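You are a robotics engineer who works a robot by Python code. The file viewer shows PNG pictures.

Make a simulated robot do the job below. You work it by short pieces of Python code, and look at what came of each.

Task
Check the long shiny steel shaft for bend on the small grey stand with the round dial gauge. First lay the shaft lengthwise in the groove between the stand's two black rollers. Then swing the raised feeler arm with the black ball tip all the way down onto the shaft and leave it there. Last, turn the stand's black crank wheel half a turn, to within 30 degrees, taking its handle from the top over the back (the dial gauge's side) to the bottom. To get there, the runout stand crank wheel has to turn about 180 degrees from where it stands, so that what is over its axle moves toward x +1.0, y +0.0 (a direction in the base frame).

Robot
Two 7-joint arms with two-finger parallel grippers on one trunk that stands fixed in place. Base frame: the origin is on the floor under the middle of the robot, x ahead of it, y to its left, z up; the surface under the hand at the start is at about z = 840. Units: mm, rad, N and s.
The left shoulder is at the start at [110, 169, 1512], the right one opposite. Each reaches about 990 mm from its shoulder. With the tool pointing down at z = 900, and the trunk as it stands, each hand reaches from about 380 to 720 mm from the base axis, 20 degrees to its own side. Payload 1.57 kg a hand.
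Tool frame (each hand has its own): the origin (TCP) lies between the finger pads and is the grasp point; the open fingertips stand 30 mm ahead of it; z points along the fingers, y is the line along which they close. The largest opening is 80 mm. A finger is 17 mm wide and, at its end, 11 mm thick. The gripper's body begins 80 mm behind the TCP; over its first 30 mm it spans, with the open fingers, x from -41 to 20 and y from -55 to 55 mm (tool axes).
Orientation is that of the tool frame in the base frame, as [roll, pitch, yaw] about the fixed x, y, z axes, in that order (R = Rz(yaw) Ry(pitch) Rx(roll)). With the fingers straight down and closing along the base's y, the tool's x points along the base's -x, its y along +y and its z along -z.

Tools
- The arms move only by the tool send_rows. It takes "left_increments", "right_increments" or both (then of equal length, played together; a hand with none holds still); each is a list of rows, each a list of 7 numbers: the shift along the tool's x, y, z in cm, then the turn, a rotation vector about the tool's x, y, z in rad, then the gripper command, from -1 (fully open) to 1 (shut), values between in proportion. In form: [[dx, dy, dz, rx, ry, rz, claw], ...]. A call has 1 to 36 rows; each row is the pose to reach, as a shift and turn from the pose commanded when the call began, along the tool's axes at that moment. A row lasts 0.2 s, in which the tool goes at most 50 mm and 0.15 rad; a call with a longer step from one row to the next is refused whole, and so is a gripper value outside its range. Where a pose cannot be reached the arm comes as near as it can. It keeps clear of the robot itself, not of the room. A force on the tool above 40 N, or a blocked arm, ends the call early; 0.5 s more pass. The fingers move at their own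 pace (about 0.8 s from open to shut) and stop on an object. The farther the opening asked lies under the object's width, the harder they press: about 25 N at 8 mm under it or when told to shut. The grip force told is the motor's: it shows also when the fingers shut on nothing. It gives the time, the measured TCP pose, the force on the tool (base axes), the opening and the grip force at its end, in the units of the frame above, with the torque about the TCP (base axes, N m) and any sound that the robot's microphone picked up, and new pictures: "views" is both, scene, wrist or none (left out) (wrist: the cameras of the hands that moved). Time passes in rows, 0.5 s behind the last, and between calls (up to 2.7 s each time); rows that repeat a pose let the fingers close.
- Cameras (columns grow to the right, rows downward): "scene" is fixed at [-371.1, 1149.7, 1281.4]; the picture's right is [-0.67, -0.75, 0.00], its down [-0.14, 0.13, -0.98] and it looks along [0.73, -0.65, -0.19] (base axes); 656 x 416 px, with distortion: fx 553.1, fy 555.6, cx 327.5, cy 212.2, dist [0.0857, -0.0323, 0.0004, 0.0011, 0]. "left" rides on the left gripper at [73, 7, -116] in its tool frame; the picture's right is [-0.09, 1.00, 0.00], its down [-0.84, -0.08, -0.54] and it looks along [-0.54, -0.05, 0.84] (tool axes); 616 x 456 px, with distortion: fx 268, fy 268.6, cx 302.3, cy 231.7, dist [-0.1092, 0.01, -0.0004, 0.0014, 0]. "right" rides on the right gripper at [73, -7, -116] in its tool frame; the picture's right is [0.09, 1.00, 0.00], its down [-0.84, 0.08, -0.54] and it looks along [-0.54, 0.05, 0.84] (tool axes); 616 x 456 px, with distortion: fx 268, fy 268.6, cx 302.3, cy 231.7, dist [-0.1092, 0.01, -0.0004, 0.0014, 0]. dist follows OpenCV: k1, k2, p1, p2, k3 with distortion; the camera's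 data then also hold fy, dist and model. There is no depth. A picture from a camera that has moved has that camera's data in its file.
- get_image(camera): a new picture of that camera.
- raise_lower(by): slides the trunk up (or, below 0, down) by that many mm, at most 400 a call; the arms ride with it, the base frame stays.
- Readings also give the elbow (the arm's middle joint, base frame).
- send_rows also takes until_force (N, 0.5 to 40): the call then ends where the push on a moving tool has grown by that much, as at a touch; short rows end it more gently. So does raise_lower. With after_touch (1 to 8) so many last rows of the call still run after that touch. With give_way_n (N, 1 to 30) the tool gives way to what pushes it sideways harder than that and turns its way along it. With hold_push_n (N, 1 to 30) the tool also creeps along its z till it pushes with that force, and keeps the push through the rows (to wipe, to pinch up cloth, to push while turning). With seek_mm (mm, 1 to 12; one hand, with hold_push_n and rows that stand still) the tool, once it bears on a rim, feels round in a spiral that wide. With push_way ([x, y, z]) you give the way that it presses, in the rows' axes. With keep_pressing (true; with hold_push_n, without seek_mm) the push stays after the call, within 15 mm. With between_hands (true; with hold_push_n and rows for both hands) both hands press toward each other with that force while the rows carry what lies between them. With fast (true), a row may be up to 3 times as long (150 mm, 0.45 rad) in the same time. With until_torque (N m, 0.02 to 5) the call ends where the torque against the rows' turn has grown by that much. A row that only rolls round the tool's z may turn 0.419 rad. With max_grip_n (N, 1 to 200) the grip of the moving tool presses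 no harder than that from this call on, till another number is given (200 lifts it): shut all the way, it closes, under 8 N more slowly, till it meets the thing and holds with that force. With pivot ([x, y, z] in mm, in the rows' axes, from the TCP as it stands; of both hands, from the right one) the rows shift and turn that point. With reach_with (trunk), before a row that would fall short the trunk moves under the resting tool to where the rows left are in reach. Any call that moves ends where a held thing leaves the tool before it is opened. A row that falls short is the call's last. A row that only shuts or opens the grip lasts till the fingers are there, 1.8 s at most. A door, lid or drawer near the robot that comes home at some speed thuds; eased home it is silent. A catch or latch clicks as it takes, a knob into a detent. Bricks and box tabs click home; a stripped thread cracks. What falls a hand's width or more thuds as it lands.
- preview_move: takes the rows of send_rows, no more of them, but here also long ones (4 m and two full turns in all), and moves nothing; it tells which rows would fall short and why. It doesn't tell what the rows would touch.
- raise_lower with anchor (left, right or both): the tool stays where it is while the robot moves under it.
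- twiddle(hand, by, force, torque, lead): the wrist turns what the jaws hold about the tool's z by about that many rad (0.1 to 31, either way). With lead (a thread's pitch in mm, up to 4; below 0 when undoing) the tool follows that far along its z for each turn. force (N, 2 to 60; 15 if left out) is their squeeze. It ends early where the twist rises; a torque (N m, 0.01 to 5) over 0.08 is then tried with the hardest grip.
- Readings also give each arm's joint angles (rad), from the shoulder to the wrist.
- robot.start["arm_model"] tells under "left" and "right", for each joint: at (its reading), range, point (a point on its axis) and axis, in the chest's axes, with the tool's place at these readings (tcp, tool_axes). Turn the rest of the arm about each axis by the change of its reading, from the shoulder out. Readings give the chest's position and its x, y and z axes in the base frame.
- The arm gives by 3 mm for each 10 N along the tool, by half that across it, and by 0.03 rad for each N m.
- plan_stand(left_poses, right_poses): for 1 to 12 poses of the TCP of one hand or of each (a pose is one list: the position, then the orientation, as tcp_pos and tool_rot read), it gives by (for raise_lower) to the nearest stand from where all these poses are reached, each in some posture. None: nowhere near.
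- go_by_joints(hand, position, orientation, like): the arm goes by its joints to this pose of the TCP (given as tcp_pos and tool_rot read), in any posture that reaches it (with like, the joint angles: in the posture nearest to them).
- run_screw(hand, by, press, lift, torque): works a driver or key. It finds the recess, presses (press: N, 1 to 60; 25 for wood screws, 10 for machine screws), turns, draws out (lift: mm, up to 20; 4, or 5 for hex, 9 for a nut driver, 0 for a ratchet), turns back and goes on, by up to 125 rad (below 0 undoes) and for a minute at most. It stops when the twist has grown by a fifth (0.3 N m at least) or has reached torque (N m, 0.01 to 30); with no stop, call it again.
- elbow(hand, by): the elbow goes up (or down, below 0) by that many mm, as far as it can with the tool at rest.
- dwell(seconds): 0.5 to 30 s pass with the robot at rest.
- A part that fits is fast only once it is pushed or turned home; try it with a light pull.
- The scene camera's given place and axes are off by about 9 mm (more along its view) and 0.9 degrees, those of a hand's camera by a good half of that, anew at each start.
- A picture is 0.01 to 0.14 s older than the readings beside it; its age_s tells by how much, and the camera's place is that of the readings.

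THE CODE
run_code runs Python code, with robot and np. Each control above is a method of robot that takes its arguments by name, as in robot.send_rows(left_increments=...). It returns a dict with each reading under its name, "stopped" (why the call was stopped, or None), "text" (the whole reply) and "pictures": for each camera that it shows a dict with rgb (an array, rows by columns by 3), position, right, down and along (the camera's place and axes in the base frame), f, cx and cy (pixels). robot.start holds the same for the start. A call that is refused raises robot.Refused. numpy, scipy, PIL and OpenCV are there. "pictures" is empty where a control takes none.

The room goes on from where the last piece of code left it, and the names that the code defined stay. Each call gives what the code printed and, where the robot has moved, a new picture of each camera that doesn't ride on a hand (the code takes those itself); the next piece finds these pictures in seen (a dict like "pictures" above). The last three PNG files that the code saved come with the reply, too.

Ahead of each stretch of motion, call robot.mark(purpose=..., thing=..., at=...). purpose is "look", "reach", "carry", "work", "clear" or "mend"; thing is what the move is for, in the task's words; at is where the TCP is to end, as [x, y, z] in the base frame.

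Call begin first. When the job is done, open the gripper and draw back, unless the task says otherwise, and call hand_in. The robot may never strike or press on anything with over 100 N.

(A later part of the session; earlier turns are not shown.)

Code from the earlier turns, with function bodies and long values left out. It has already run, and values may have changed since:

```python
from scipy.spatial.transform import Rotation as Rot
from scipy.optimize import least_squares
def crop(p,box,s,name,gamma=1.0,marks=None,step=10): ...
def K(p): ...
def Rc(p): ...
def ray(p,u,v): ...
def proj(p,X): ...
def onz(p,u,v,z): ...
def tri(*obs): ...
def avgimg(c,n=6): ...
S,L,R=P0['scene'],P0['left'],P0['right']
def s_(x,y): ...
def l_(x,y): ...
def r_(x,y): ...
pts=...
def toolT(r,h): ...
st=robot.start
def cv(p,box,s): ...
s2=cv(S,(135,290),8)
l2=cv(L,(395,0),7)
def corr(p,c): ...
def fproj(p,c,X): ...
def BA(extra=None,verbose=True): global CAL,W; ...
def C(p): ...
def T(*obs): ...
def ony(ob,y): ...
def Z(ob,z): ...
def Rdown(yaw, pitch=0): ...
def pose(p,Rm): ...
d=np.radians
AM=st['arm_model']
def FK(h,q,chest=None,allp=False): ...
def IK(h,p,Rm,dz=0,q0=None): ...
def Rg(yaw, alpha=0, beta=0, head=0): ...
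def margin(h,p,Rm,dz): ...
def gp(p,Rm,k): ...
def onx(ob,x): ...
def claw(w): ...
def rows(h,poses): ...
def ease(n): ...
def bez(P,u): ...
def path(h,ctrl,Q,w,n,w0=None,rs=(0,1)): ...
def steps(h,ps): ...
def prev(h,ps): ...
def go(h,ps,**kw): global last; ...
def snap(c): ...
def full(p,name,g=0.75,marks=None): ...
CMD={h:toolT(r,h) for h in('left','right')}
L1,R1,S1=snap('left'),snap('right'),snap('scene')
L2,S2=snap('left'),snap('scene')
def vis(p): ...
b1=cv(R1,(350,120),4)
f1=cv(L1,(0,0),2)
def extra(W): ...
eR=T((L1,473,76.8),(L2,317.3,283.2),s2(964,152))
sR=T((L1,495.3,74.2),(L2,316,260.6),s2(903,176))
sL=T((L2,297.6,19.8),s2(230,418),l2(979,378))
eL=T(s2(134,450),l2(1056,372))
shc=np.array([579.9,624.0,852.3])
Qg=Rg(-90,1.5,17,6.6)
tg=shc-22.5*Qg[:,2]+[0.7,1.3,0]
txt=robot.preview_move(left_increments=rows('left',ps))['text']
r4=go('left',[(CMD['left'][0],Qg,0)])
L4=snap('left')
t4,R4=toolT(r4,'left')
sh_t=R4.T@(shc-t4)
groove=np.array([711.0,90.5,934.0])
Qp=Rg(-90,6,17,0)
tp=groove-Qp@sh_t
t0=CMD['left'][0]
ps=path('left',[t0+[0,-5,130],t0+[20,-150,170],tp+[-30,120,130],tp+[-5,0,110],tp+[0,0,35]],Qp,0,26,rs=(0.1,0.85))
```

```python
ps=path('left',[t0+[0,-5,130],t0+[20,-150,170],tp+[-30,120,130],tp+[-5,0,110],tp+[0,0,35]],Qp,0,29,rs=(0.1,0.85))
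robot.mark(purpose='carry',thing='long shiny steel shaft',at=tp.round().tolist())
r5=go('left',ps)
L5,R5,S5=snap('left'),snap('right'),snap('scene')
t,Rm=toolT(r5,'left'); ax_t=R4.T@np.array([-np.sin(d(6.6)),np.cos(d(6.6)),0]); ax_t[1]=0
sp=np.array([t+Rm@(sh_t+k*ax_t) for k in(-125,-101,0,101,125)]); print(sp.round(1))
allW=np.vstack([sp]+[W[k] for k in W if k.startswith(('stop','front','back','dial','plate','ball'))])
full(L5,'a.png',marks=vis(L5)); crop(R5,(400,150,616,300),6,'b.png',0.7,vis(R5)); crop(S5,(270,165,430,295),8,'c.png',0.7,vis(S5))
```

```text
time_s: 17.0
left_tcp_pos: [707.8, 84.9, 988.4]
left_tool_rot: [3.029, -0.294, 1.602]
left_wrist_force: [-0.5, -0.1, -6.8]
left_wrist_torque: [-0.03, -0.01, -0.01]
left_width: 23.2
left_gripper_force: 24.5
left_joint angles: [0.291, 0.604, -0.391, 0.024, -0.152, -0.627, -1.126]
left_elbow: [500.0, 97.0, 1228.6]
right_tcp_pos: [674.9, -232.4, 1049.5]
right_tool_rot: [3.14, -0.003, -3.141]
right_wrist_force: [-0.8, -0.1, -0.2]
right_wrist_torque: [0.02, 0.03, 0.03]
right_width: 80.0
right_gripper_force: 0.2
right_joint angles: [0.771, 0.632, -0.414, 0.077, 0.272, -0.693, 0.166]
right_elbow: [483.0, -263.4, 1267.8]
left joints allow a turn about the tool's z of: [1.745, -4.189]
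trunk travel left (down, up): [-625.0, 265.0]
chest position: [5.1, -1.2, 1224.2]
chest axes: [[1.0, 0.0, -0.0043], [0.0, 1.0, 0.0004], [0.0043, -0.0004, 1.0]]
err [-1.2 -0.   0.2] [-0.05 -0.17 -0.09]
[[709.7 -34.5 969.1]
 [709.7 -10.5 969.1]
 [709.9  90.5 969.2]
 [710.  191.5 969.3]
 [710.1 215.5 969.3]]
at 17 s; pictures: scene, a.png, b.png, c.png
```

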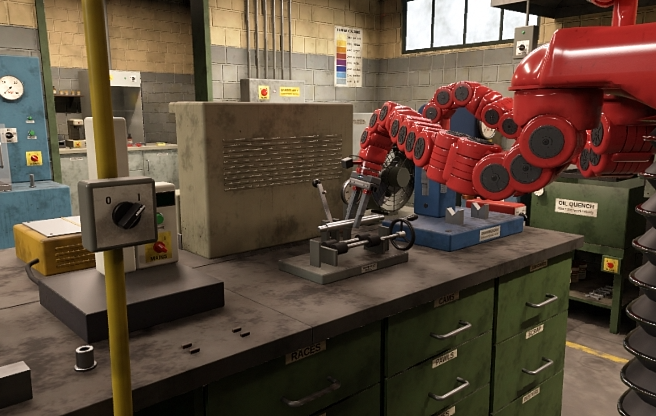

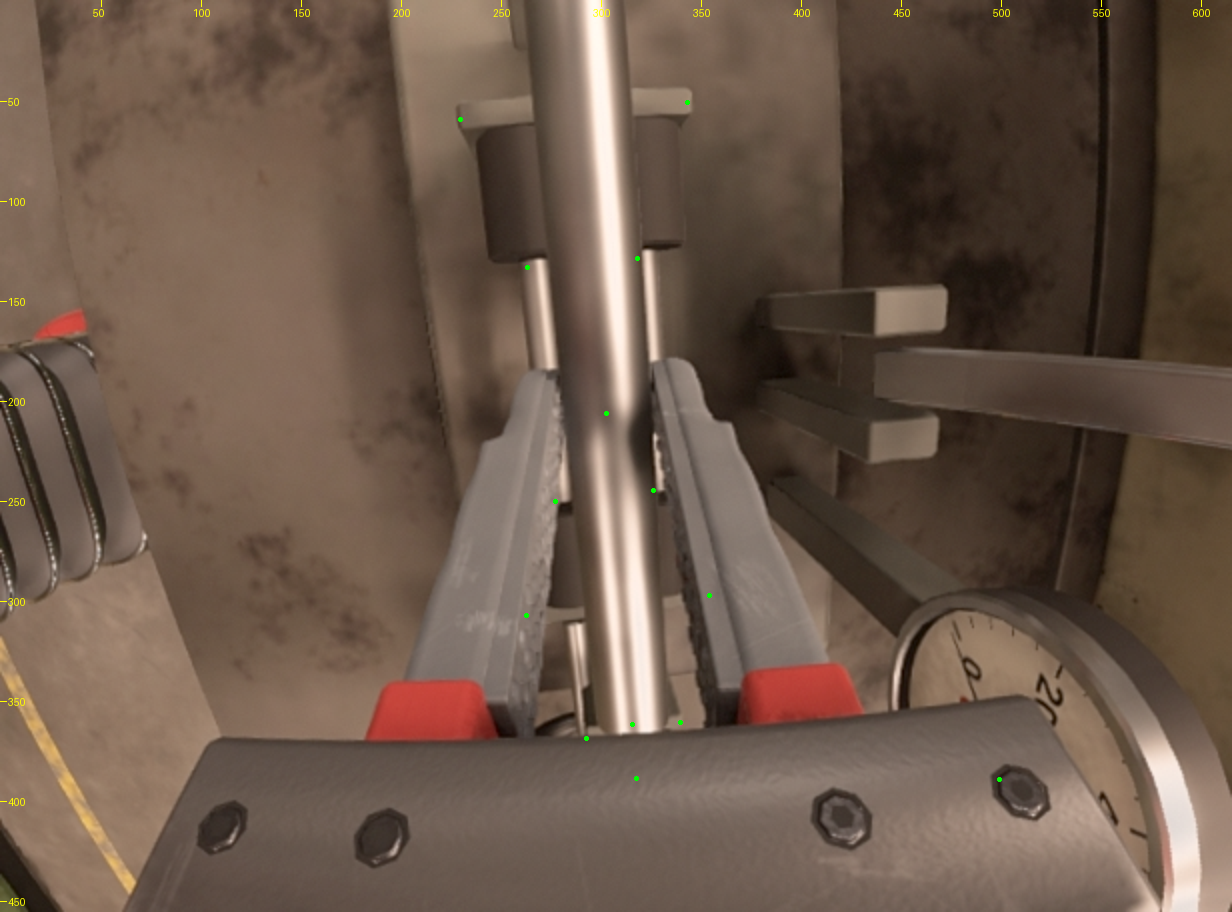

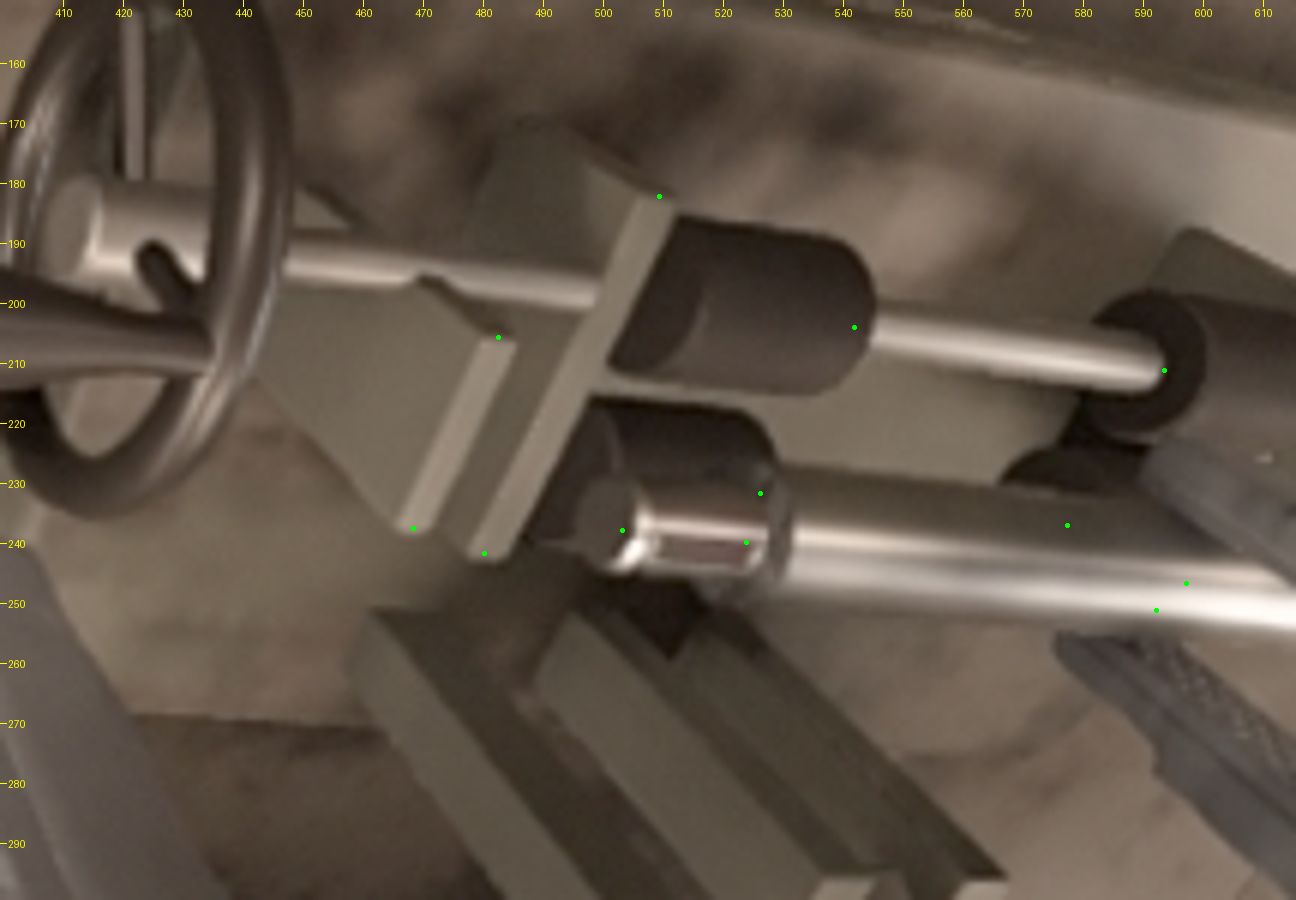

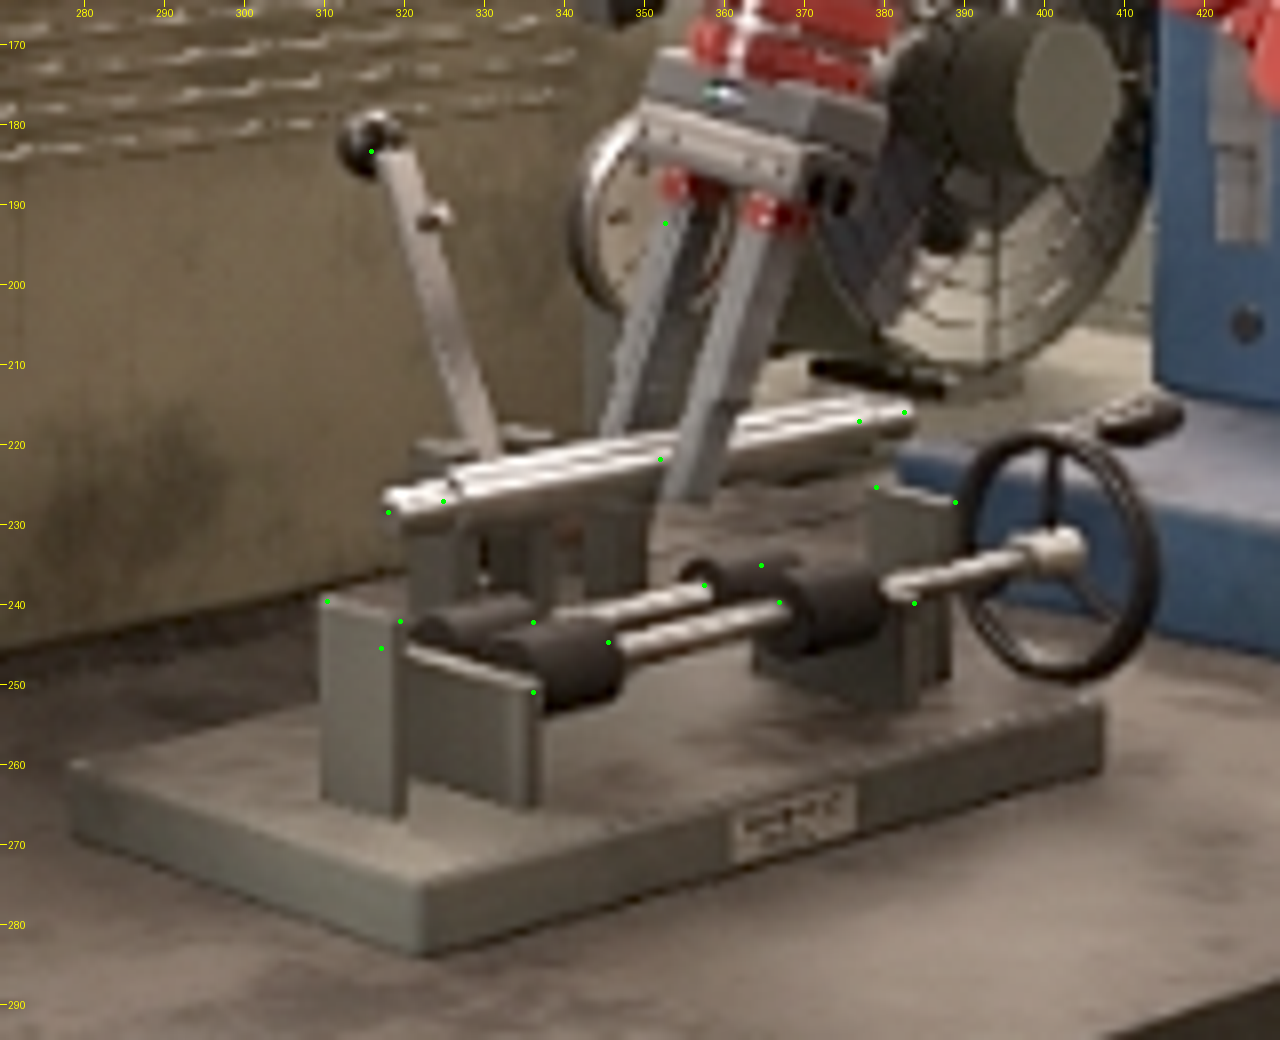

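```python
f5=cv(L5,(0,0),2); b5=cv(R5,(400,150),6); s5=cv(S5,(270,165),8)
print('plateL',Z(f5(458,114),910),Z(f5(691,101),910))
print('axles',Z(f5(536,262),910),Z(f5(649,252),910),Z(f5(575,625),910))
print('roller edges',Z(f5(481,200),910),Z(f5(683,185),910),Z(f5(548,580),910),Z(f5(677,570),910))
print('shaft endR',T(b5(606,524),s5(906,418)), 'endL',onx(s5(395,508),710))
print('cheeks',[Z(f5(*q),962) for q in((875,288),(946,285),(945,330),(875,335),(869,418),(937,413),(937,455),(869,463))])
print('cheekR',T(f5(903,437),*pts['cheekR']))
print('cheekL',T(f5(911,309),s_(445,447),r_(772,612),b1(842,733)))
print('arm root',T(f5(876,373),s_(492,470),b1(787,703)))
```

```text
plateL [673.7 185.1 910. ] [752.4 184.4 910. ]
axles [694.5 134.8 910. ] [734.3 135.1 910. ] [693.8  -8.8 910. ]
roller edges [678.1 156.9 910. ] [747.8 156.8 910. ] [685.1  13.7 910. ] [738.2  11.2 910. ]
shaft endR (array([710. , -35.8, 966.9]), [array([0., 0.]), array([0.1, 0. ])]) endL [710.  212.6 970.2]
cheeks [array([788.5, 117.2, 962. ]), array([811.4, 117.1, 962. ]), array([811.8, 104.3, 962. ]), array([788.9, 104.2, 962. ]), array([788. ,  80.1, 962. ]), array([810.9,  79.6, 962. ]), array([812.2,  66.2, 962. ]), array([788.7,  66.2, 962. ])]
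cheekR (array([799.6,  71.8, 961.8]), [array([-0.5,  2.1]), array([-0.2,  0.4]), array([0.3, 0.2]), array([-0.5,  0.3]), array([0.8, 0.1])])
cheekL (array([799.3, 110.5, 962.1]), [array([-1.2,  0.6]), array([0.3, 0.4]), array([0.2, 0.8]), array([0.3, 0.2])])
arm root (array([795.4,  92. , 952.7]), [array([-0. , -0.3]), array([ 0.1, -0. ]), array([-0.1, -0. ])])
at 17 s; pictures: none, as the robot has not moved
```

```python
groove=np.array([713.2,91.6,929.0]); Qp=Rg(-90,3.5,16.7,0)
tp=groove-Qp@sh_t+[1,0,0]
ps=path('left',[tp+[0,0,25],tp+[0,0,12],tp+[0,0,-1.5]],Qp,0,10,rs=(0,0.6))
txt=robot.preview_move(left_increments=rows('left',ps))['text']; print(txt)
if 'every row' in txt:
    robot.mark(purpose='carry',thing='long shiny steel shaft',at=tp.round().tolist())
    r6=go('left',ps,until_force=5)
    L6,R6,S6=snap('left'),snap('right'),snap('scene')
    t,Rm=toolT(r6,'left'); print('shaft',t+Rm@sh_t)
    full(L6,'a.png'); crop(R6,(400,150,616,300),6,'b.png',0.7); crop(S6,(270,165,430,295),8,'c.png',0.7)
```

```text
every row is in reach
time_s: 19.7
left_tcp_pos: [711.1, 85.4, 949.9]
left_tool_rot: [3.074, -0.294, 1.591]
left_wrist_force: [0.7, -0.2, -6.2]
left_wrist_torque: [-0.04, 0.02, 0.03]
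left_width: 23.2
left_gripper_force: 25.0
left_joint angles: [0.164, 0.595, -0.305, -0.01, -0.175, -0.59, -1.157]
left_elbow: [507.5, 81.0, 1217.3]
right_tcp_pos: [675.1, -232.4, 1049.3]
right_tool_rot: [3.14, -0.003, -3.141]
right_wrist_force: [0.5, -0.4, 0.7]
right_wrist_torque: [0.03, -0.05, -0.03]
right_width: 80.0
right_gripper_force: 0.0
right_joint angles: [0.77, 0.632, -0.414, 0.077, 0.272, -0.693, 0.166]
right_elbow: [483.0, -263.4, 1267.8]
left joints allow a turn about the tool's z of: [1.745, -4.363]
trunk travel left (down, up): [-623.0, 267.0]
chest position: [5.3, -1.3, 1224.1]
chest axes: [[1.0, 0.0, -0.0044], [0.0, 1.0, 0.0005], [0.0044, -0.0005, 1.0]]
stopped in row 10 (left hand): the force on the tool changed by as much as was asked; the commanded pose now lies on the row's line, as far along as the tool got
err [-1.9 -0.7  3.1] [ 0.18 -0.21  0.05]
shaft [712.34639401  90.94728149 930.60874167]
at 20 s; pictures: scene, a.png, b.png, c.png
```

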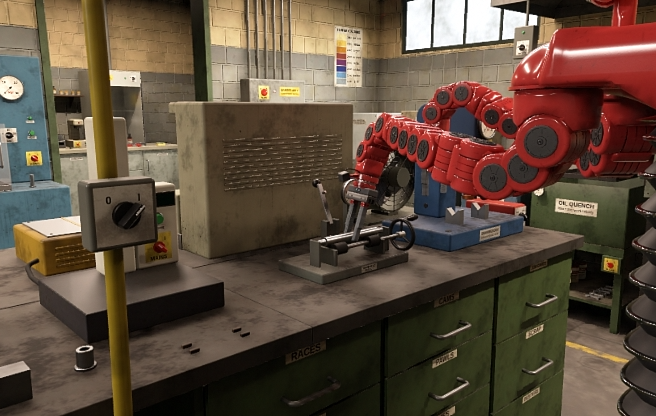

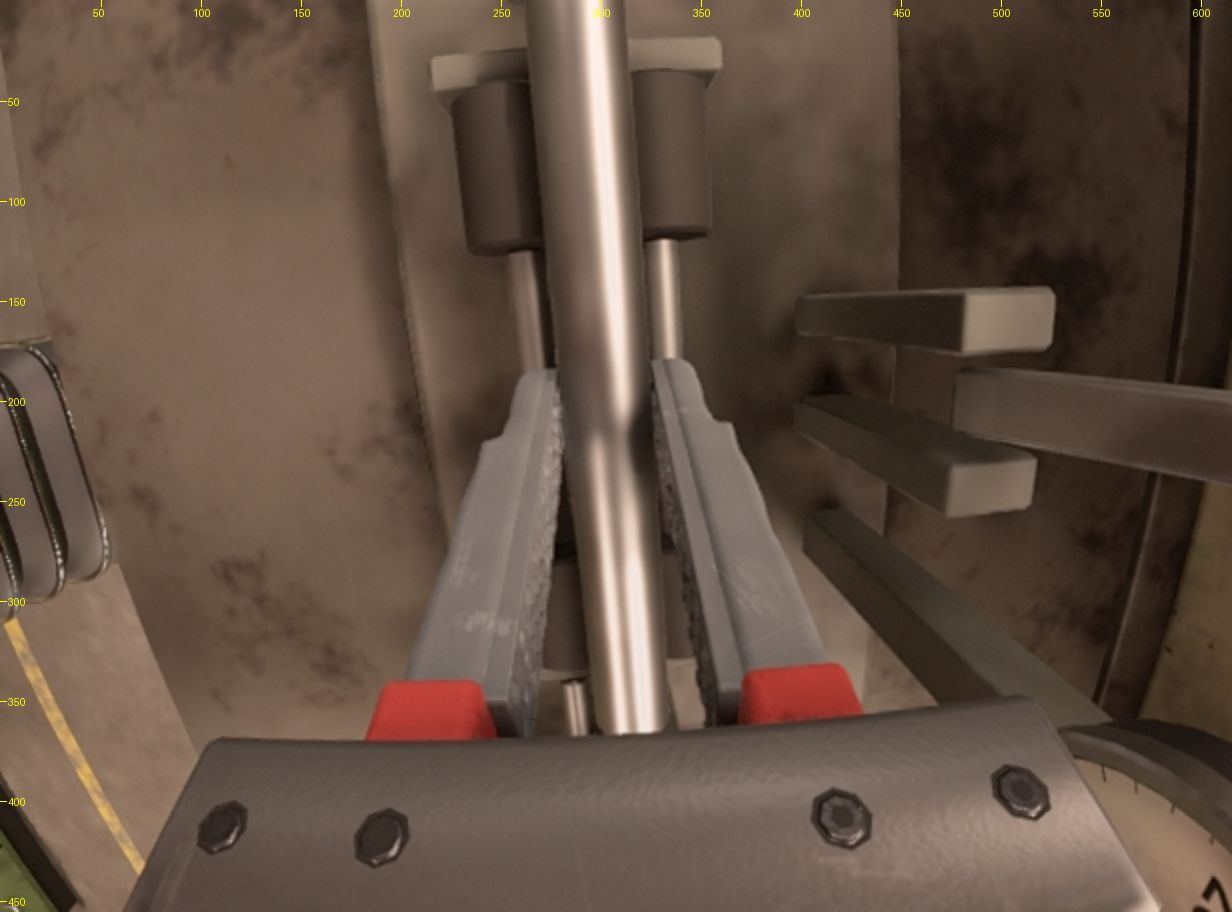

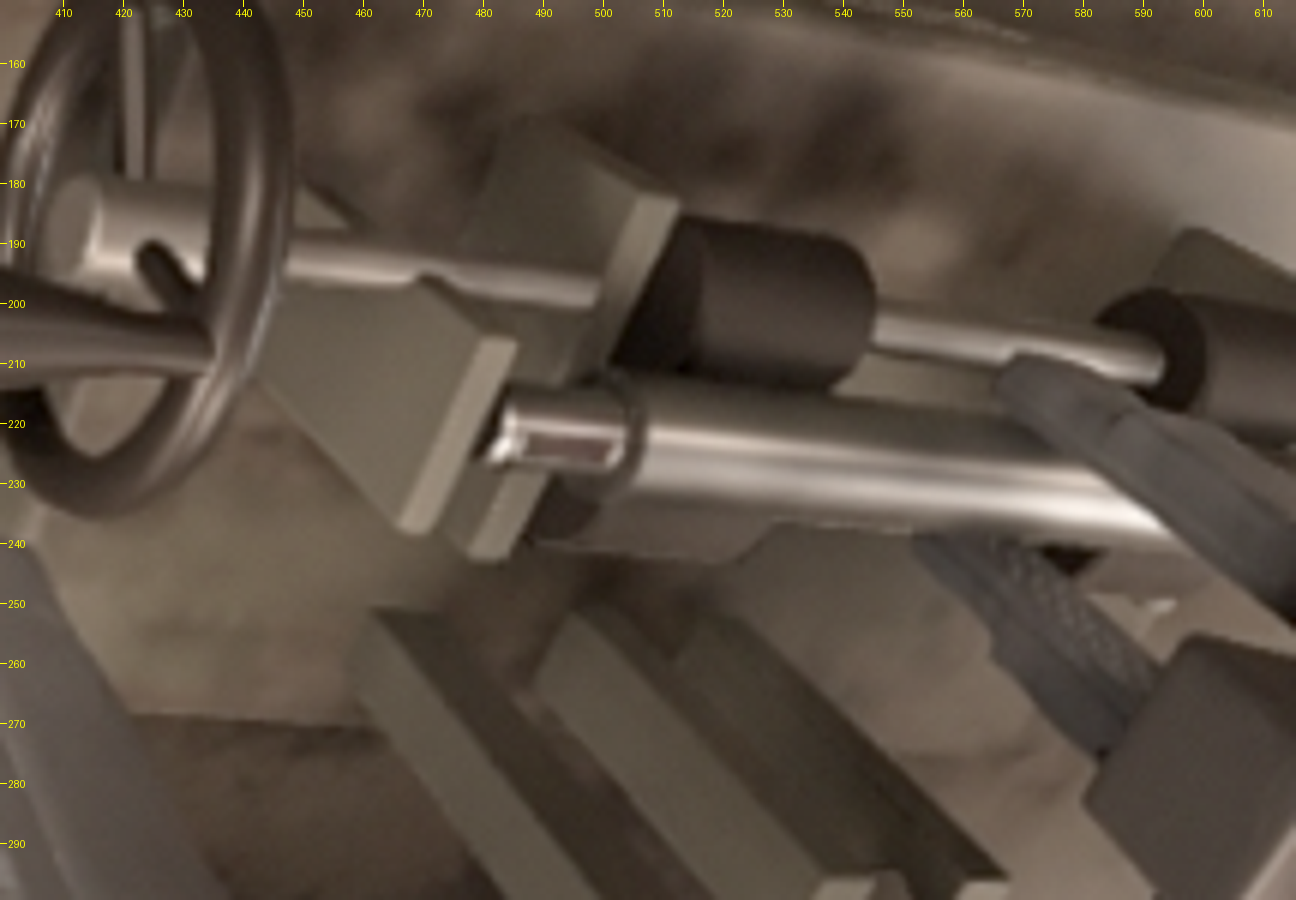

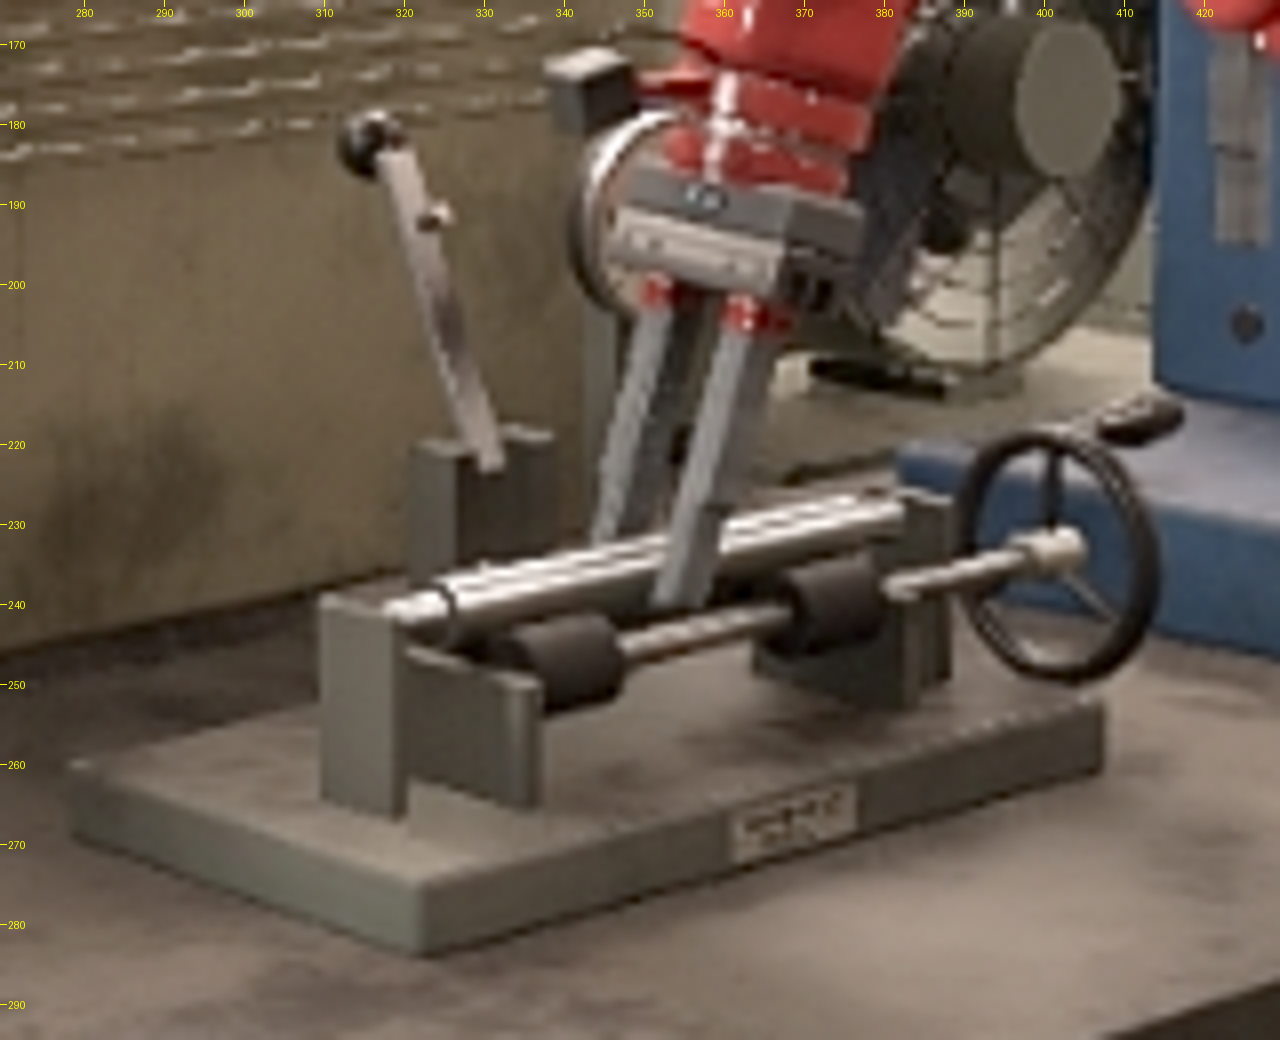

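```python
piv=np.array([800.,92,955]); ball=np.array([861.4,92.2,1062.4]); rb=np.linalg.norm((ball-piv)[[0,2]]); a0=np.degrees(np.arctan2(ball[2]-piv[2],-(ball[0]-piv[0]))); print(rb,a0)
def ballp(a): return piv+rb*np.array([-np.cos(d(a)),0,np.sin(d(a))])
def gpts(p,Q,w):
    g=[[x,s*(w/2+t),z] for x in(-8.5,8.5) for s in(-1,1) for t in(0,13) for z in np.arange(-80,31,10)]
    g+=[[x,y,z] for x in(-41,-10,20) for y in np.arange(-55,56,11) for z in(-80,-95,-110)]
    g+=[[x,y,z] for x in(55,90) for y in(-12,28) for z in(-100,-135)]
    return p+np.array(g)@Q.T
boxes={'dial':([773,-19,997],[800,62,1078]),'shaft':([700,-40,915],[726,220,943]),'cheeks':([787,65,860],[812,118,963]),'probe':([815,84,1030],[845,99,1052])}
def clear(ps,boxes=boxes):
    return {k:round(min(np.linalg.norm(np.maximum(0,np.maximum(np.array(lo)-gpts(*p),gpts(*p)-np.array(hi))),axis=1).min() for p in ps),1) for k,(lo,hi) in boxes.items()}
t0=CMD['left'][0]
for p0,p1 in ((42,12),(42,20),(42,30),(42,42)):
    Qf=Rg(0,p0); pre=ball-75*Qf[:,2]
    ps=path('left',[t0+[-5,-5,110],[690,85,1130],pre],Qf,44,18,w0=36,rs=(0.2,1))
    arc=[]
    for u in np.linspace(0,1,10):
        Q=Rg(0,p0+(p1-p0)*u); arc.append((ballp(a0+(4-a0)*u)-18*Q[:,2],Q,24))
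    print(p0,p1,clear(ps[4:]),clear(arc)); prev('left',ps+arc)
```

```text
123.71224676643787 119.756370324162
42 12 {'dial': np.float64(7.4), 'shaft': np.float64(33.4), 'cheeks': np.float64(47.8), 'probe': np.float64(40.6)} {'dial': np.float64(5.0), 'shaft': np.float64(16.5), 'cheeks': np.float64(93.9), 'probe': np.float64(7.8)}
(np.float64(57.0), 0.185) left hand would fall short: row 26, 27, 28 (row 26: joint 3, 6 at its end (1 is at the shoulder); short by 20.0 mm and 0.035 rad; the last pose is in reach with the trunk moved by -50.0 mm; with reach_with the robot looks for a place from which the rows are in reach)
42 20 {'dial': np.float64(7.4), 'shaft': np.float64(33.4), 'cheeks': np.float64(47.8), 'probe': np.float64(40.6)} {'dial': np.float64(5.0), 'shaft': np.float64(16.7), 'cheeks': np.float64(93.8), 'probe': np.float64(7.8)}
(np.float64(57.0), 0.185) left hand would fall short: row 25, 26, 27, 28 (row 25: joint 3, 6 at its end (1 is at the shoulder); short by 15.0 mm and 0.017 rad; the last pose is in reach with the trunk moved by 50.0 mm; with reach_with the robot looks for a place from which the rows are in reach)
42 30 {'dial': np.float64(7.4), 'shaft': np.float64(33.4), 'cheeks': np.float64(47.8), 'probe': np.float64(40.6)} {'dial': np.float64(5.0), 'shaft': np.float64(17.6), 'cheeks': np.float64(93.9), 'probe': np.float64(7.8)}
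(np.float64(57.0), 0.185) every row is in reach
42 42 {'dial': np.float64(7.4), 'shaft': np.float64(33.4), 'cheeks': np.float64(47.8), 'probe': np.float64(40.6)} {'dial': np.float64(5.0), 'shaft': np.float64(19.6), 'cheeks': np.float64(94.3), 'probe': np.float64(7.9)}
(np.float64(57.0), 0.185) every row is in reach
at 20 s; pictures: scene
```

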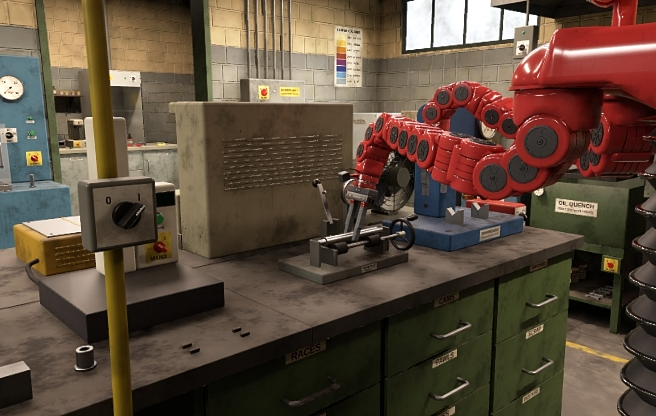

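```python
def IKc(h,p,Rm,dz,q0):
    m=AM[h]; rg=np.array(m['range']); mid=rg.mean(1); hw=(rg[:,1]-rg[:,0])/2; q0=np.clip(q0,rg[:,0]+1e-3,rg[:,1]-1e-3)
    ch=np.array(st['chest position'])+[0,0,dz]
    def f(q):
        a,b=FK(h,q,ch); return np.concatenate([a-p,300*Rot.from_matrix(b@Rm.T).as_rotvec(),2*(q-q0),((q-mid)/hw)**6])
    s=least_squares(f,q0,bounds=(rg[:,0],rg[:,1])); return s.x,np.linalg.norm(s.fun[:6]),np.abs((s.x-mid)/hw).max()
for dz in (-130,-100,-70):
    for p0,p1 in ((45,10),(45,20),(45,30),(45,45)):
        q=np.array([0.4,0.5,-0.4,0.12,-0.3,-0.4,0.3]); o=[]
        for u in np.linspace(0,1,7):
            Q=Rg(0,p0+(p1-p0)*u); q,e,mx=IKc('left',ballp(a0+(4-a0)*u)-18*Q[:,2],Q,dz,q); o.append((round(e),round(float(mx),2)))
        print(dz,p0,p1,o,q.round(2))
    for al in (10,20):
        q=np.array([0.75,0.53,-0.55,0.02,-0.04,-0.5,-1.21]); o=[]
        for a in np.linspace(0,np.pi,5):
            Q=Rg(90,al); q,e,mx=IKc('right',np.array([693+46*np.sin(a),-152,910+46*np.cos(a)])-16*Q[:,2],Q,dz,q); o.append((round(e),round(float(mx),2)))
        print('   crank',al,o)
```

```text
-130 45 10 [(0, 0.71), (0, 0.83), (0, 0.93), (0, 0.98), (0, 1.0), (0, 0.97), (0, 0.87)] [ 0.59  0.58 -0.52 -0.04  0.06 -0.45  0.44]
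-130 45 20 [(0, 0.71), (0, 0.85), (0, 0.95), (6, 1.0), (15, 1.0), (10, 1.0), (0, 0.96)] [ 0.57  0.62 -0.55 -0.12  0.11 -0.31  0.49]
-130 45 30 [(0, 0.71), (0, 0.86), (0, 0.99), (18, 1.0), (31, 1.0), (24, 1.0), (0, 0.98)] [ 0.45  0.63 -0.53 -0.2  -0.04 -0.16  0.68]
-130 45 45 [(0, 0.71), (0, 0.88), (4, 1.0), (32, 1.0), (24, 1.0), (31, 1.0), (44, 1.0)] [ 0.51  0.65 -0.63 -0.23 -0.33 -0.1   1.1 ]
   crank 10 [(0, 0.83), (0, 0.76), (0, 0.76), (0, 0.69), (0, 0.69)]
   crank 20 [(0, 0.91), (0, 0.82), (0, 0.73), (0, 0.7), (0, 0.73)]
-100 45 10 [(0, 0.68), (0, 0.81), (0, 0.89), (0, 0.95), (0, 0.97), (0, 0.92), (0, 0.82)] [ 0.53  0.55 -0.48 -0.05 -0.   -0.41  0.44]
-100 45 20 [(0, 0.68), (0, 0.81), (0, 0.93), (0, 1.0), (3, 1.0), (0, 0.98), (0, 0.89)] [ 0.49  0.59 -0.5  -0.14 -0.01 -0.27  0.53]
-100 45 30 [(0, 0.68), (0, 0.83), (0, 0.96), (6, 1.0), (14, 1.0), (0, 0.99), (0, 0.9)] [ 0.45  0.59 -0.56 -0.2  -0.33 -0.15  0.97]
-100 45 45 [(0, 0.68), (0, 0.86), (0, 0.98), (0, 1.0), (17, 1.0), (37, 1.0), (56, 1.0)] [ 0.47  0.57 -0.63 -0.22 -0.83 -0.14  1.53]
   crank 10 [(0, 0.8), (0, 0.74), (0, 0.76), (0, 0.69), (0, 0.64)]
   crank 20 [(0, 0.84), (0, 0.76), (0, 0.67), (0, 0.63), (0, 0.67)]
-70 45 10 [(0, 0.64), (0, 0.77), (0, 0.85), (0, 0.92), (0, 0.92), (0, 0.87), (0, 0.77)] [ 0.49  0.52 -0.45 -0.06 -0.08 -0.39  0.45]
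-70 45 20 [(0, 0.64), (0, 0.78), (0, 0.89), (0, 0.96), (0, 0.96), (0, 0.91), (0, 0.83)] [ 0.42  0.55 -0.45 -0.15 -0.13 -0.25  0.58]
-70 45 30 [(0, 0.64), (0, 0.8), (0, 0.92), (0, 0.97), (0, 0.96), (0, 0.91), (0, 0.97)] [ 0.5   0.54 -0.61 -0.2  -0.66 -0.16  1.27]
-70 45 45 [(0, 0.64), (0, 0.82), (0, 0.92), (4, 1.0), (27, 1.0), (49, 1.0), (51, 1.0)] [ 0.48  0.46 -0.63 -0.3  -1.88 -0.24  2.5 ]
   crank 10 [(0, 0.77), (0, 0.72), (0, 0.76), (0, 0.69), (0, 0.6)]
   crank 20 [(0, 0.81), (0, 0.71), (0, 0.62), (0, 0.59), (0, 0.61)]
at 20 s; pictures: none, as the robot has not moved
```

```python
t0=CMD['left'][0]
robot.mark(purpose='clear',thing='long shiny steel shaft',at=(t0+[0,0,120]).round().tolist())
r=go('left',[(t0,CMD['left'][1],40)])
r7=robot.raise_lower(by=120); print(r7['text'])
CMD={h:toolT(r7,h) for h in('left','right')}
L7,R7,S7=snap('left'),snap('right'),snap('scene')
full(L7,'a.png'); crop(R7,(340,100,616,370),4,'b.png',0.7); crop(S7,(270,165,430,295),8,'c.png',0.7)
```

```text
time_s: 20.5
left_tcp_pos: [711.2, 85.4, 950.1]
left_tool_rot: [3.076, -0.294, 1.591]
left_wrist_force: [0.6, 0.0, 0.3]
left_mean force: [-0.24, -0.13, -2.38]
left_wrist_torque: [-0.01, 0.02, 0.01]
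left_width: 39.7
left_gripper_force: 0.0
left_joint angles: [0.152, 0.595, -0.297, -0.01, -0.18, -0.59, -1.162]
left_elbow: [510.6, 85.5, 1214.1]
right_tcp_pos: [674.7, -232.6, 1049.3]
right_tool_rot: [3.14, -0.003, -3.141]
right_wrist_force: [0.2, -0.5, -0.1]
right_mean force: [0.06, 0.16, -0.17]
right_wrist_torque: [-0.01, -0.03, 0.01]
right_width: 80.0
right_gripper_force: 0.1
right_joint angles: [0.77, 0.632, -0.414, 0.075, 0.272, -0.693, 0.166]
right_elbow: [483.0, -263.4, 1267.8]
left joints allow a turn about the tool's z of: [1.745, -4.363]
trunk travel left (down, up): [-623.0, 267.0]
chest position: [4.7, -0.2, 1223.7]
chest axes: [[1.0, 0.0, -0.0038], [0.0, 1.0, 0.0006], [0.0038, -0.0006, 1.0]]
err [0.1 0.  0.2] [-0.    0.11  0.03]
time_s: 22.4
left_tcp_pos: [711.1, 86.5, 1069.0]
left_tool_rot: [3.076, -0.294, 1.591]
left_wrist_force: [0.3, -0.4, 0.1]
left_wrist_torque: [-0.02, 0.01, -0.01]
left_width: 39.7
left_gripper_force: 0.1
left_joint angles: [0.157, 0.59, -0.3, -0.007, -0.185, -0.592, -1.162]
left_elbow: [510.6, 83.9, 1332.3]
right_tcp_pos: [674.1, -232.6, 1170.3]
right_tool_rot: [3.14, -0.003, -3.141]
right_wrist_force: [-0.9, 0.3, 0.8]
right_wrist_torque: [0.0, 0.02, 0.04]
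right_width: 80.0
right_gripper_force: 0.1
right_joint angles: [0.77, 0.63, -0.414, 0.075, 0.271, -0.691, 0.166]
right_elbow: [480.3, -263.4, 1389.0]
trunk travel left (down, up): [-743.0, 147.0]
chest position: [4.8, -1.3, 1343.0]
chest axes: [[1.0, 0.0, -0.0032], [0.0, 1.0, 0.0005], [0.0032, -0.0005, 1.0]]
at 22 s; pictures: scene, a.png, b.png, c.png
```

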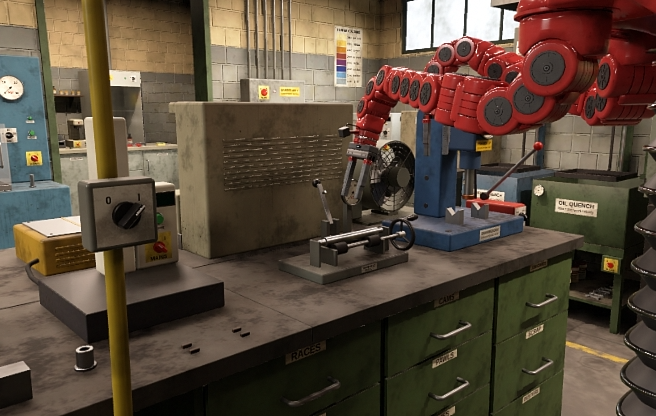

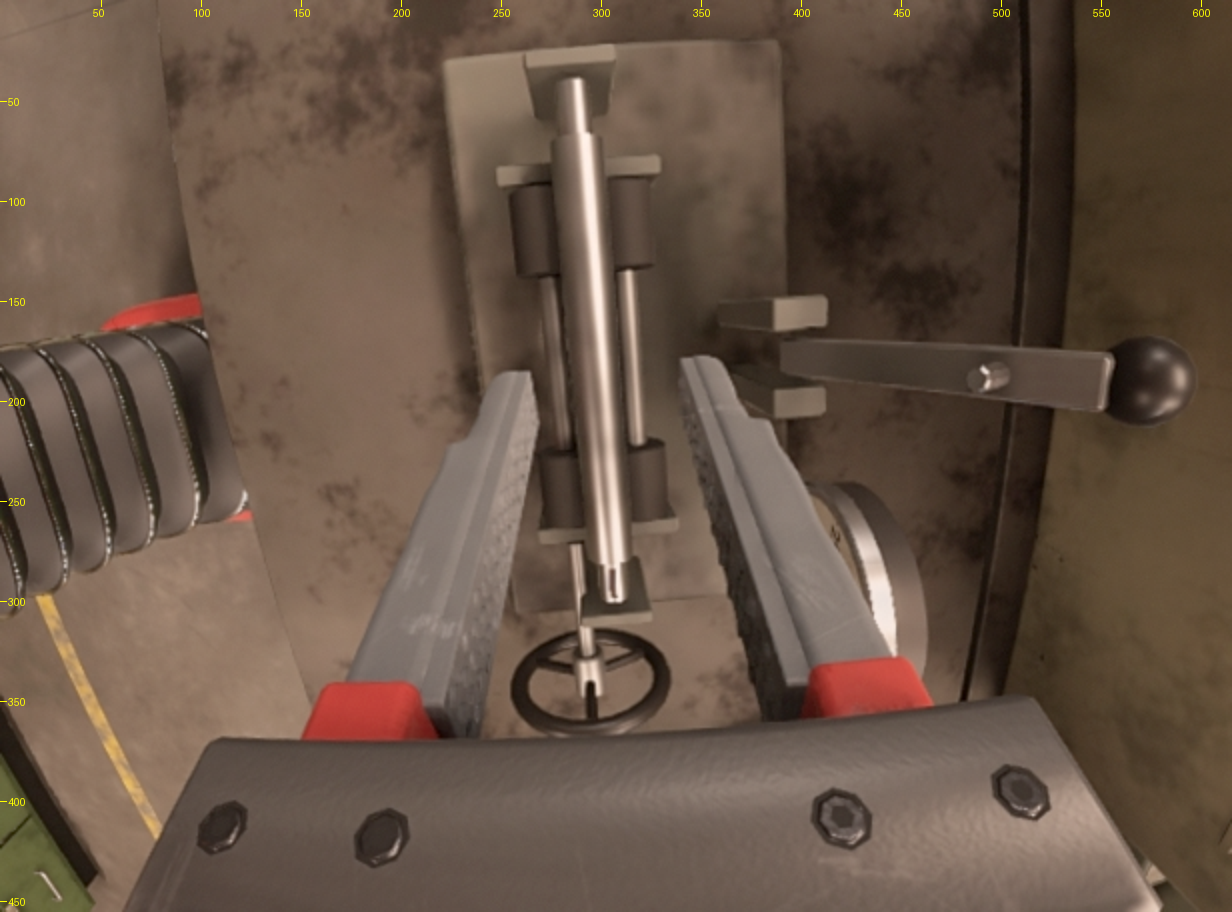

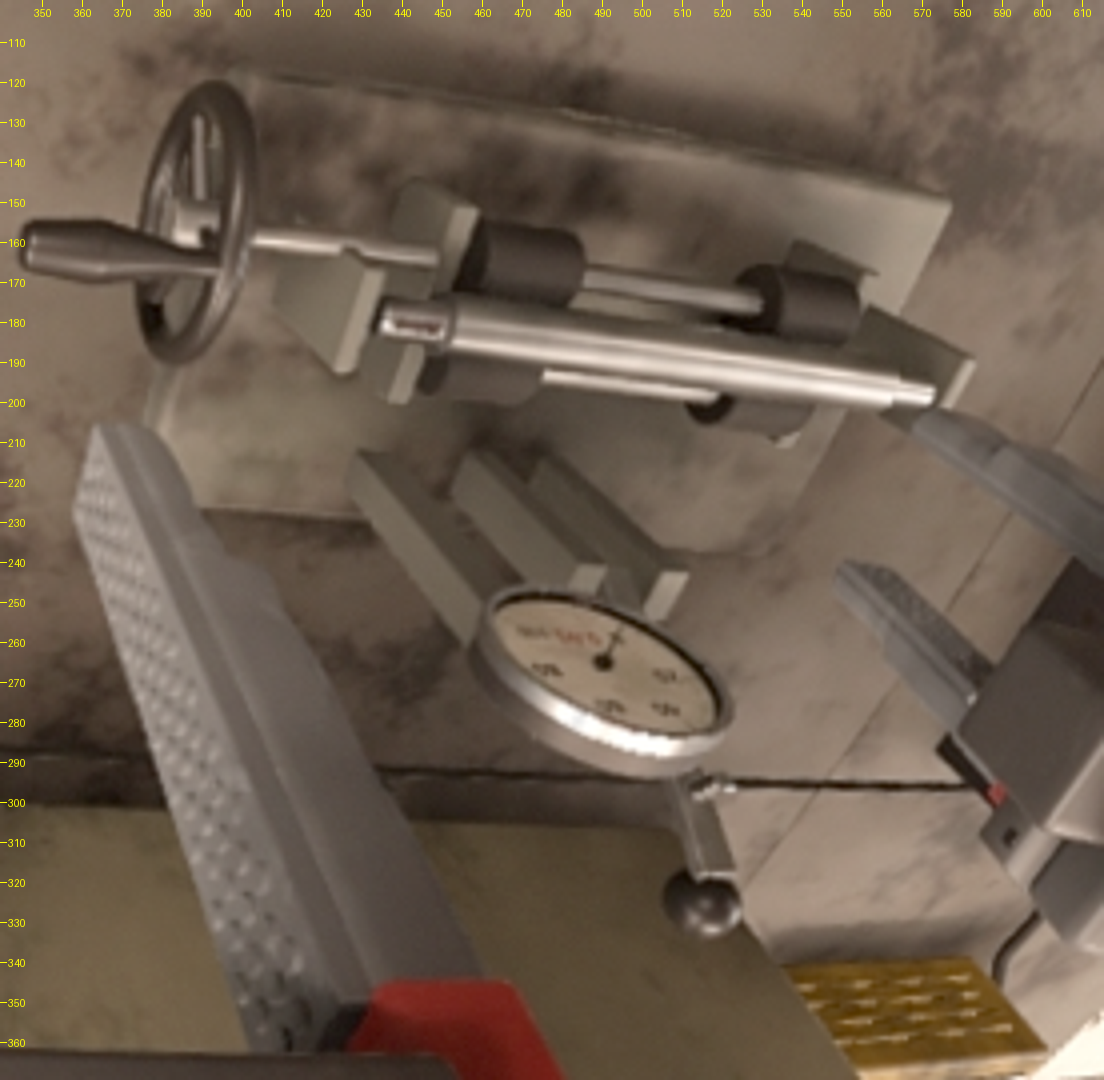

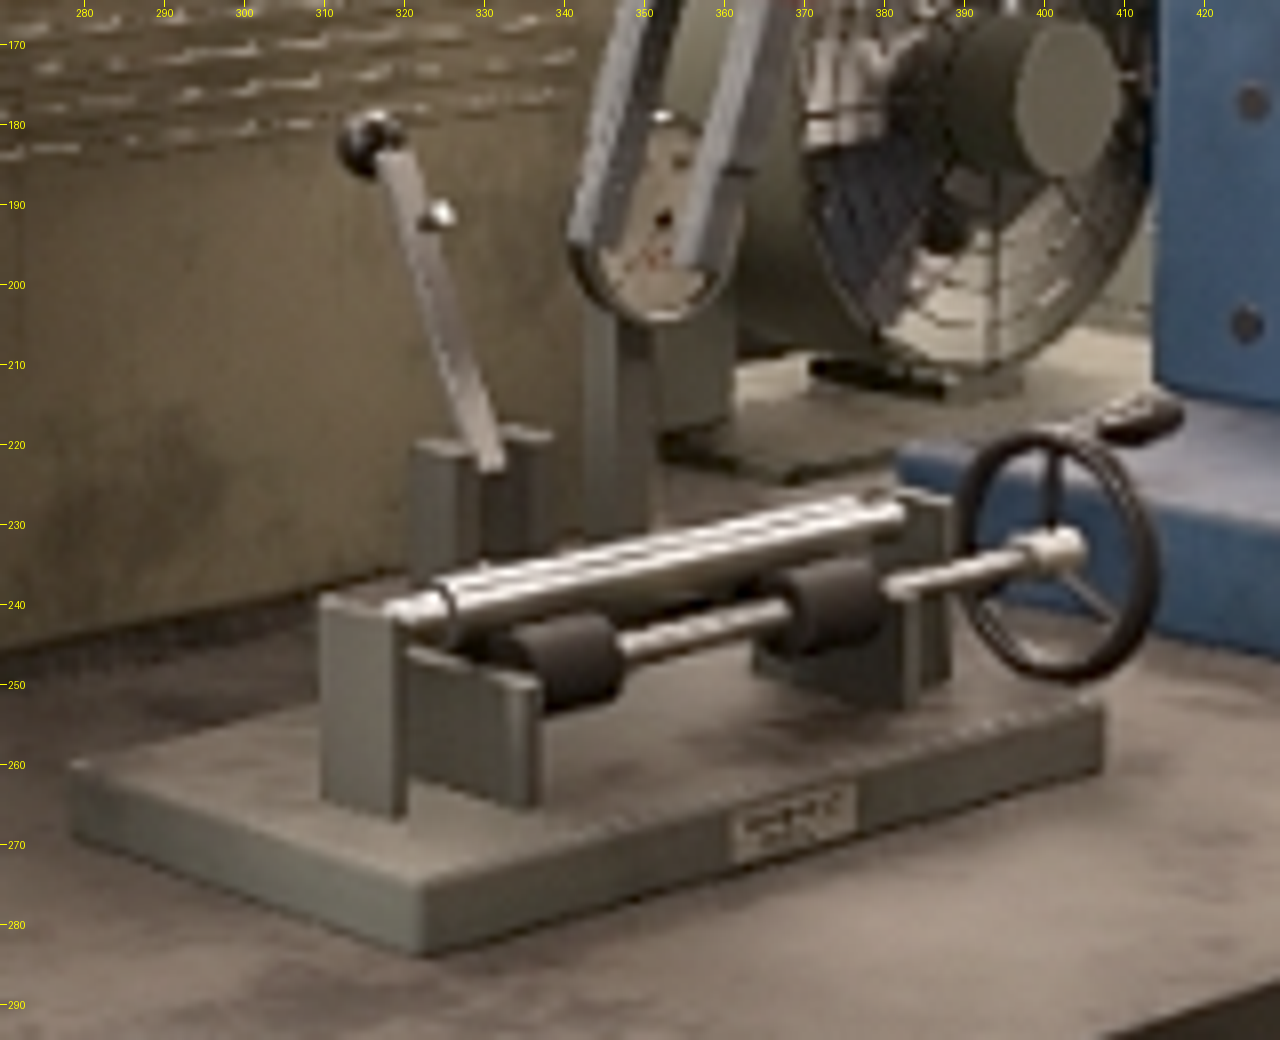

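```python
f7=cv(L7,(0,0),2); b7=cv(R7,(340,100),4)
pts['ball']+=[f7(1143,380.5),b7(703,903)]
pts['stopL front top']+=[f7(525,60)]; pts['stopL back top']+=[f7(615,52)]
pts['stopR back top']+=[f7(651,616),b7(343,374)]; pts['stopR front top']+=[f7(582,621),b7(375,268)]
pts['plateL front top']+=[f7(497,177)]; pts['plateL back top']+=[f7(661,164)]
pts['plateR front top']+=[f7(541,537)]; pts['plateR back top']+=[f7(678,524)]
pts['cheekR']+=[f7(801,402)]; pts['dial']+=[b7(603,661)]
pts['base front left']+=[f7(444,60),b7(951,203)]; pts['base back left']+=[f7(779,41)]
BA(extra,False)
for k in('ball','cheekR','hub','handle end','stopL front top','stopL back top','plateR front top','plateR back top'): print(k,T(*pts[k]))
print('probe',T(f7(981,379),s_(443,213),b7(724,787)),'probe base',T(f7(997,378),s_(424,220),b7(703,795)))
print('arm end',T(f7(1103,381),s_(397,153),b7(715,876),b1(912,1118)))
print('arm root',T(f5(876,373),f7(782,357),s_(492,470),b1(787,703)))
o,d1=ray(C(L7),*f7(1143,336)[1:]);o,d2=ray(C(L7),*f7(1143,425)[1:]); print('ball dia',np.arccos(d1@d2)*np.linalg.norm(W['ball']-o))
print('wheel',ony(f7(511,688),-101),ony(f7(672,678),-101))
ball=W['ball'].copy(); piv=np.array([800.,ball[1],955]); rb=np.linalg.norm((ball-piv)[[0,2]]); a0=np.degrees(np.arctan2(ball[2]-piv[2],-(ball[0]-piv[0])))
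t0=CMD['left'][0]; p0,p1=43,12
Qf=Rg(0,p0); pre=ball-65*Qf[:,2]
ps=path('left',[t0+[10,8,50],pre-45*Qf[:,2]+[0,5,0],pre],Qf,44,17,w0=40,rs=(0,1))
arc=[]
for u in np.linspace(0,1,12):
    Q=Rg(0,p0+(p1-p0)*min(1,u/0.8)); arc.append((ballp(a0+(4-a0)*u)-16*Q[:,2],Q,24))
print(clear(ps),clear(arc),steps('left',ps)); prev('left',ps+arc)
```

```text
scene [-0.17  0.04 -0.27] [ 3.9 -1.6 -0.8]
left [ 0.43 -0.68  0.16] [-1.   0.9 14.3]
right [-0.51  0.01  0.03] [ 4.4 -3.8 -0.2]
[ 17.59104828 -86.64843417  34.19170467  18.74704313]
ball (array([ 862.2,   91.5, 1063.3]), [array([0.2, 0.3]), array([-0.4,  0.5]), array([0.4, 0.7]), array([ 0.2, -0.6]), array([ 0.3, -0.4])])
cheekR (array([800.6,  71.4, 961.6]), [array([-0.1,  0.4]), array([0.2, 0.3]), array([-0.7,  0.5]), array([0.3, 0.2]), array([-1. ,  0.4])])
hub (array([ 692.6, -101. ,  910. ]), [array([0. , 0.3]), array([-0.9, -0.5]), array([1.2, 0.6]), array([-1.6,  0.5])])
handle end (array([ 693.2, -169.9,  955.4]), [array([ 0.3, -0.3]), array([0.8, 0.1]), array([0.1, 0.2]), array([-0.4, -0.6])])
stopL front top (array([694.9, 224.4, 936.8]), [array([0.3, 0.3]), array([-0.2,  0.1]), array([ 0.5, -0. ]), array([ 0.8, -0.2])])
stopL back top (array([732.1, 224.4, 937.7]), [array([0.1, 0.2]), array([-0. ,  0.3]), array([0.1, 0.1]), array([-0.4, -0. ])])
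plateR front top (array([674.9,  -2.4, 909. ]), [array([ 0. , -0.3]), array([-0.1,  0.2]), array([-0.2, -0.2]), array([-0.4,  0.5]), array([-0.2, -0.4])])
plateR back top (array([752.1,  -2.6, 909.4]), [array([0.1, 1. ]), array([ 0.2, -0.1]), array([-0.2, -0.9]), array([-0.5,  0. ])])
probe (array([ 824.6,   90.6, 1043.5]), [array([0.9, 0.5]), array([-0.1, -0.1]), array([ 0. , -0.6])]) probe base (array([ 833.8,   90.5, 1039.3]), [array([ 1.2, -0.6]), array([0.3, 0.1]), array([ 0.1, -0. ])])
arm end (array([ 850. ,   90.6, 1061.6]), [array([0.9, 1.6]), array([-0.1,  0.4]), array([ 0.6, -0.4]), array([0.1, 0.7])])
arm root (array([796. ,  91.6, 952.6]), [array([0.9, 0.1]), array([-0.2, -0.8]), array([ 0.2, -0.1]), array([-0.3, -0.2])])
ball dia 24.65627256951354
wheel [ 644.5 -101.   912.6] [ 744.1 -101.   917.2]
{'dial': np.float64(11.3), 'shaft': np.float64(95.2), 'cheeks': np.float64(88.5), 'probe': np.float64(34.1)} {'dial': np.float64(4.3), 'shaft': np.float64(15.8), 'cheeks': np.float64(93.3), 'probe': np.float64(6.2)} (np.float64(12.3), 0.158)
(np.float64(49.0), 0.158) every row is in reach
at 22 s; pictures: scene
```

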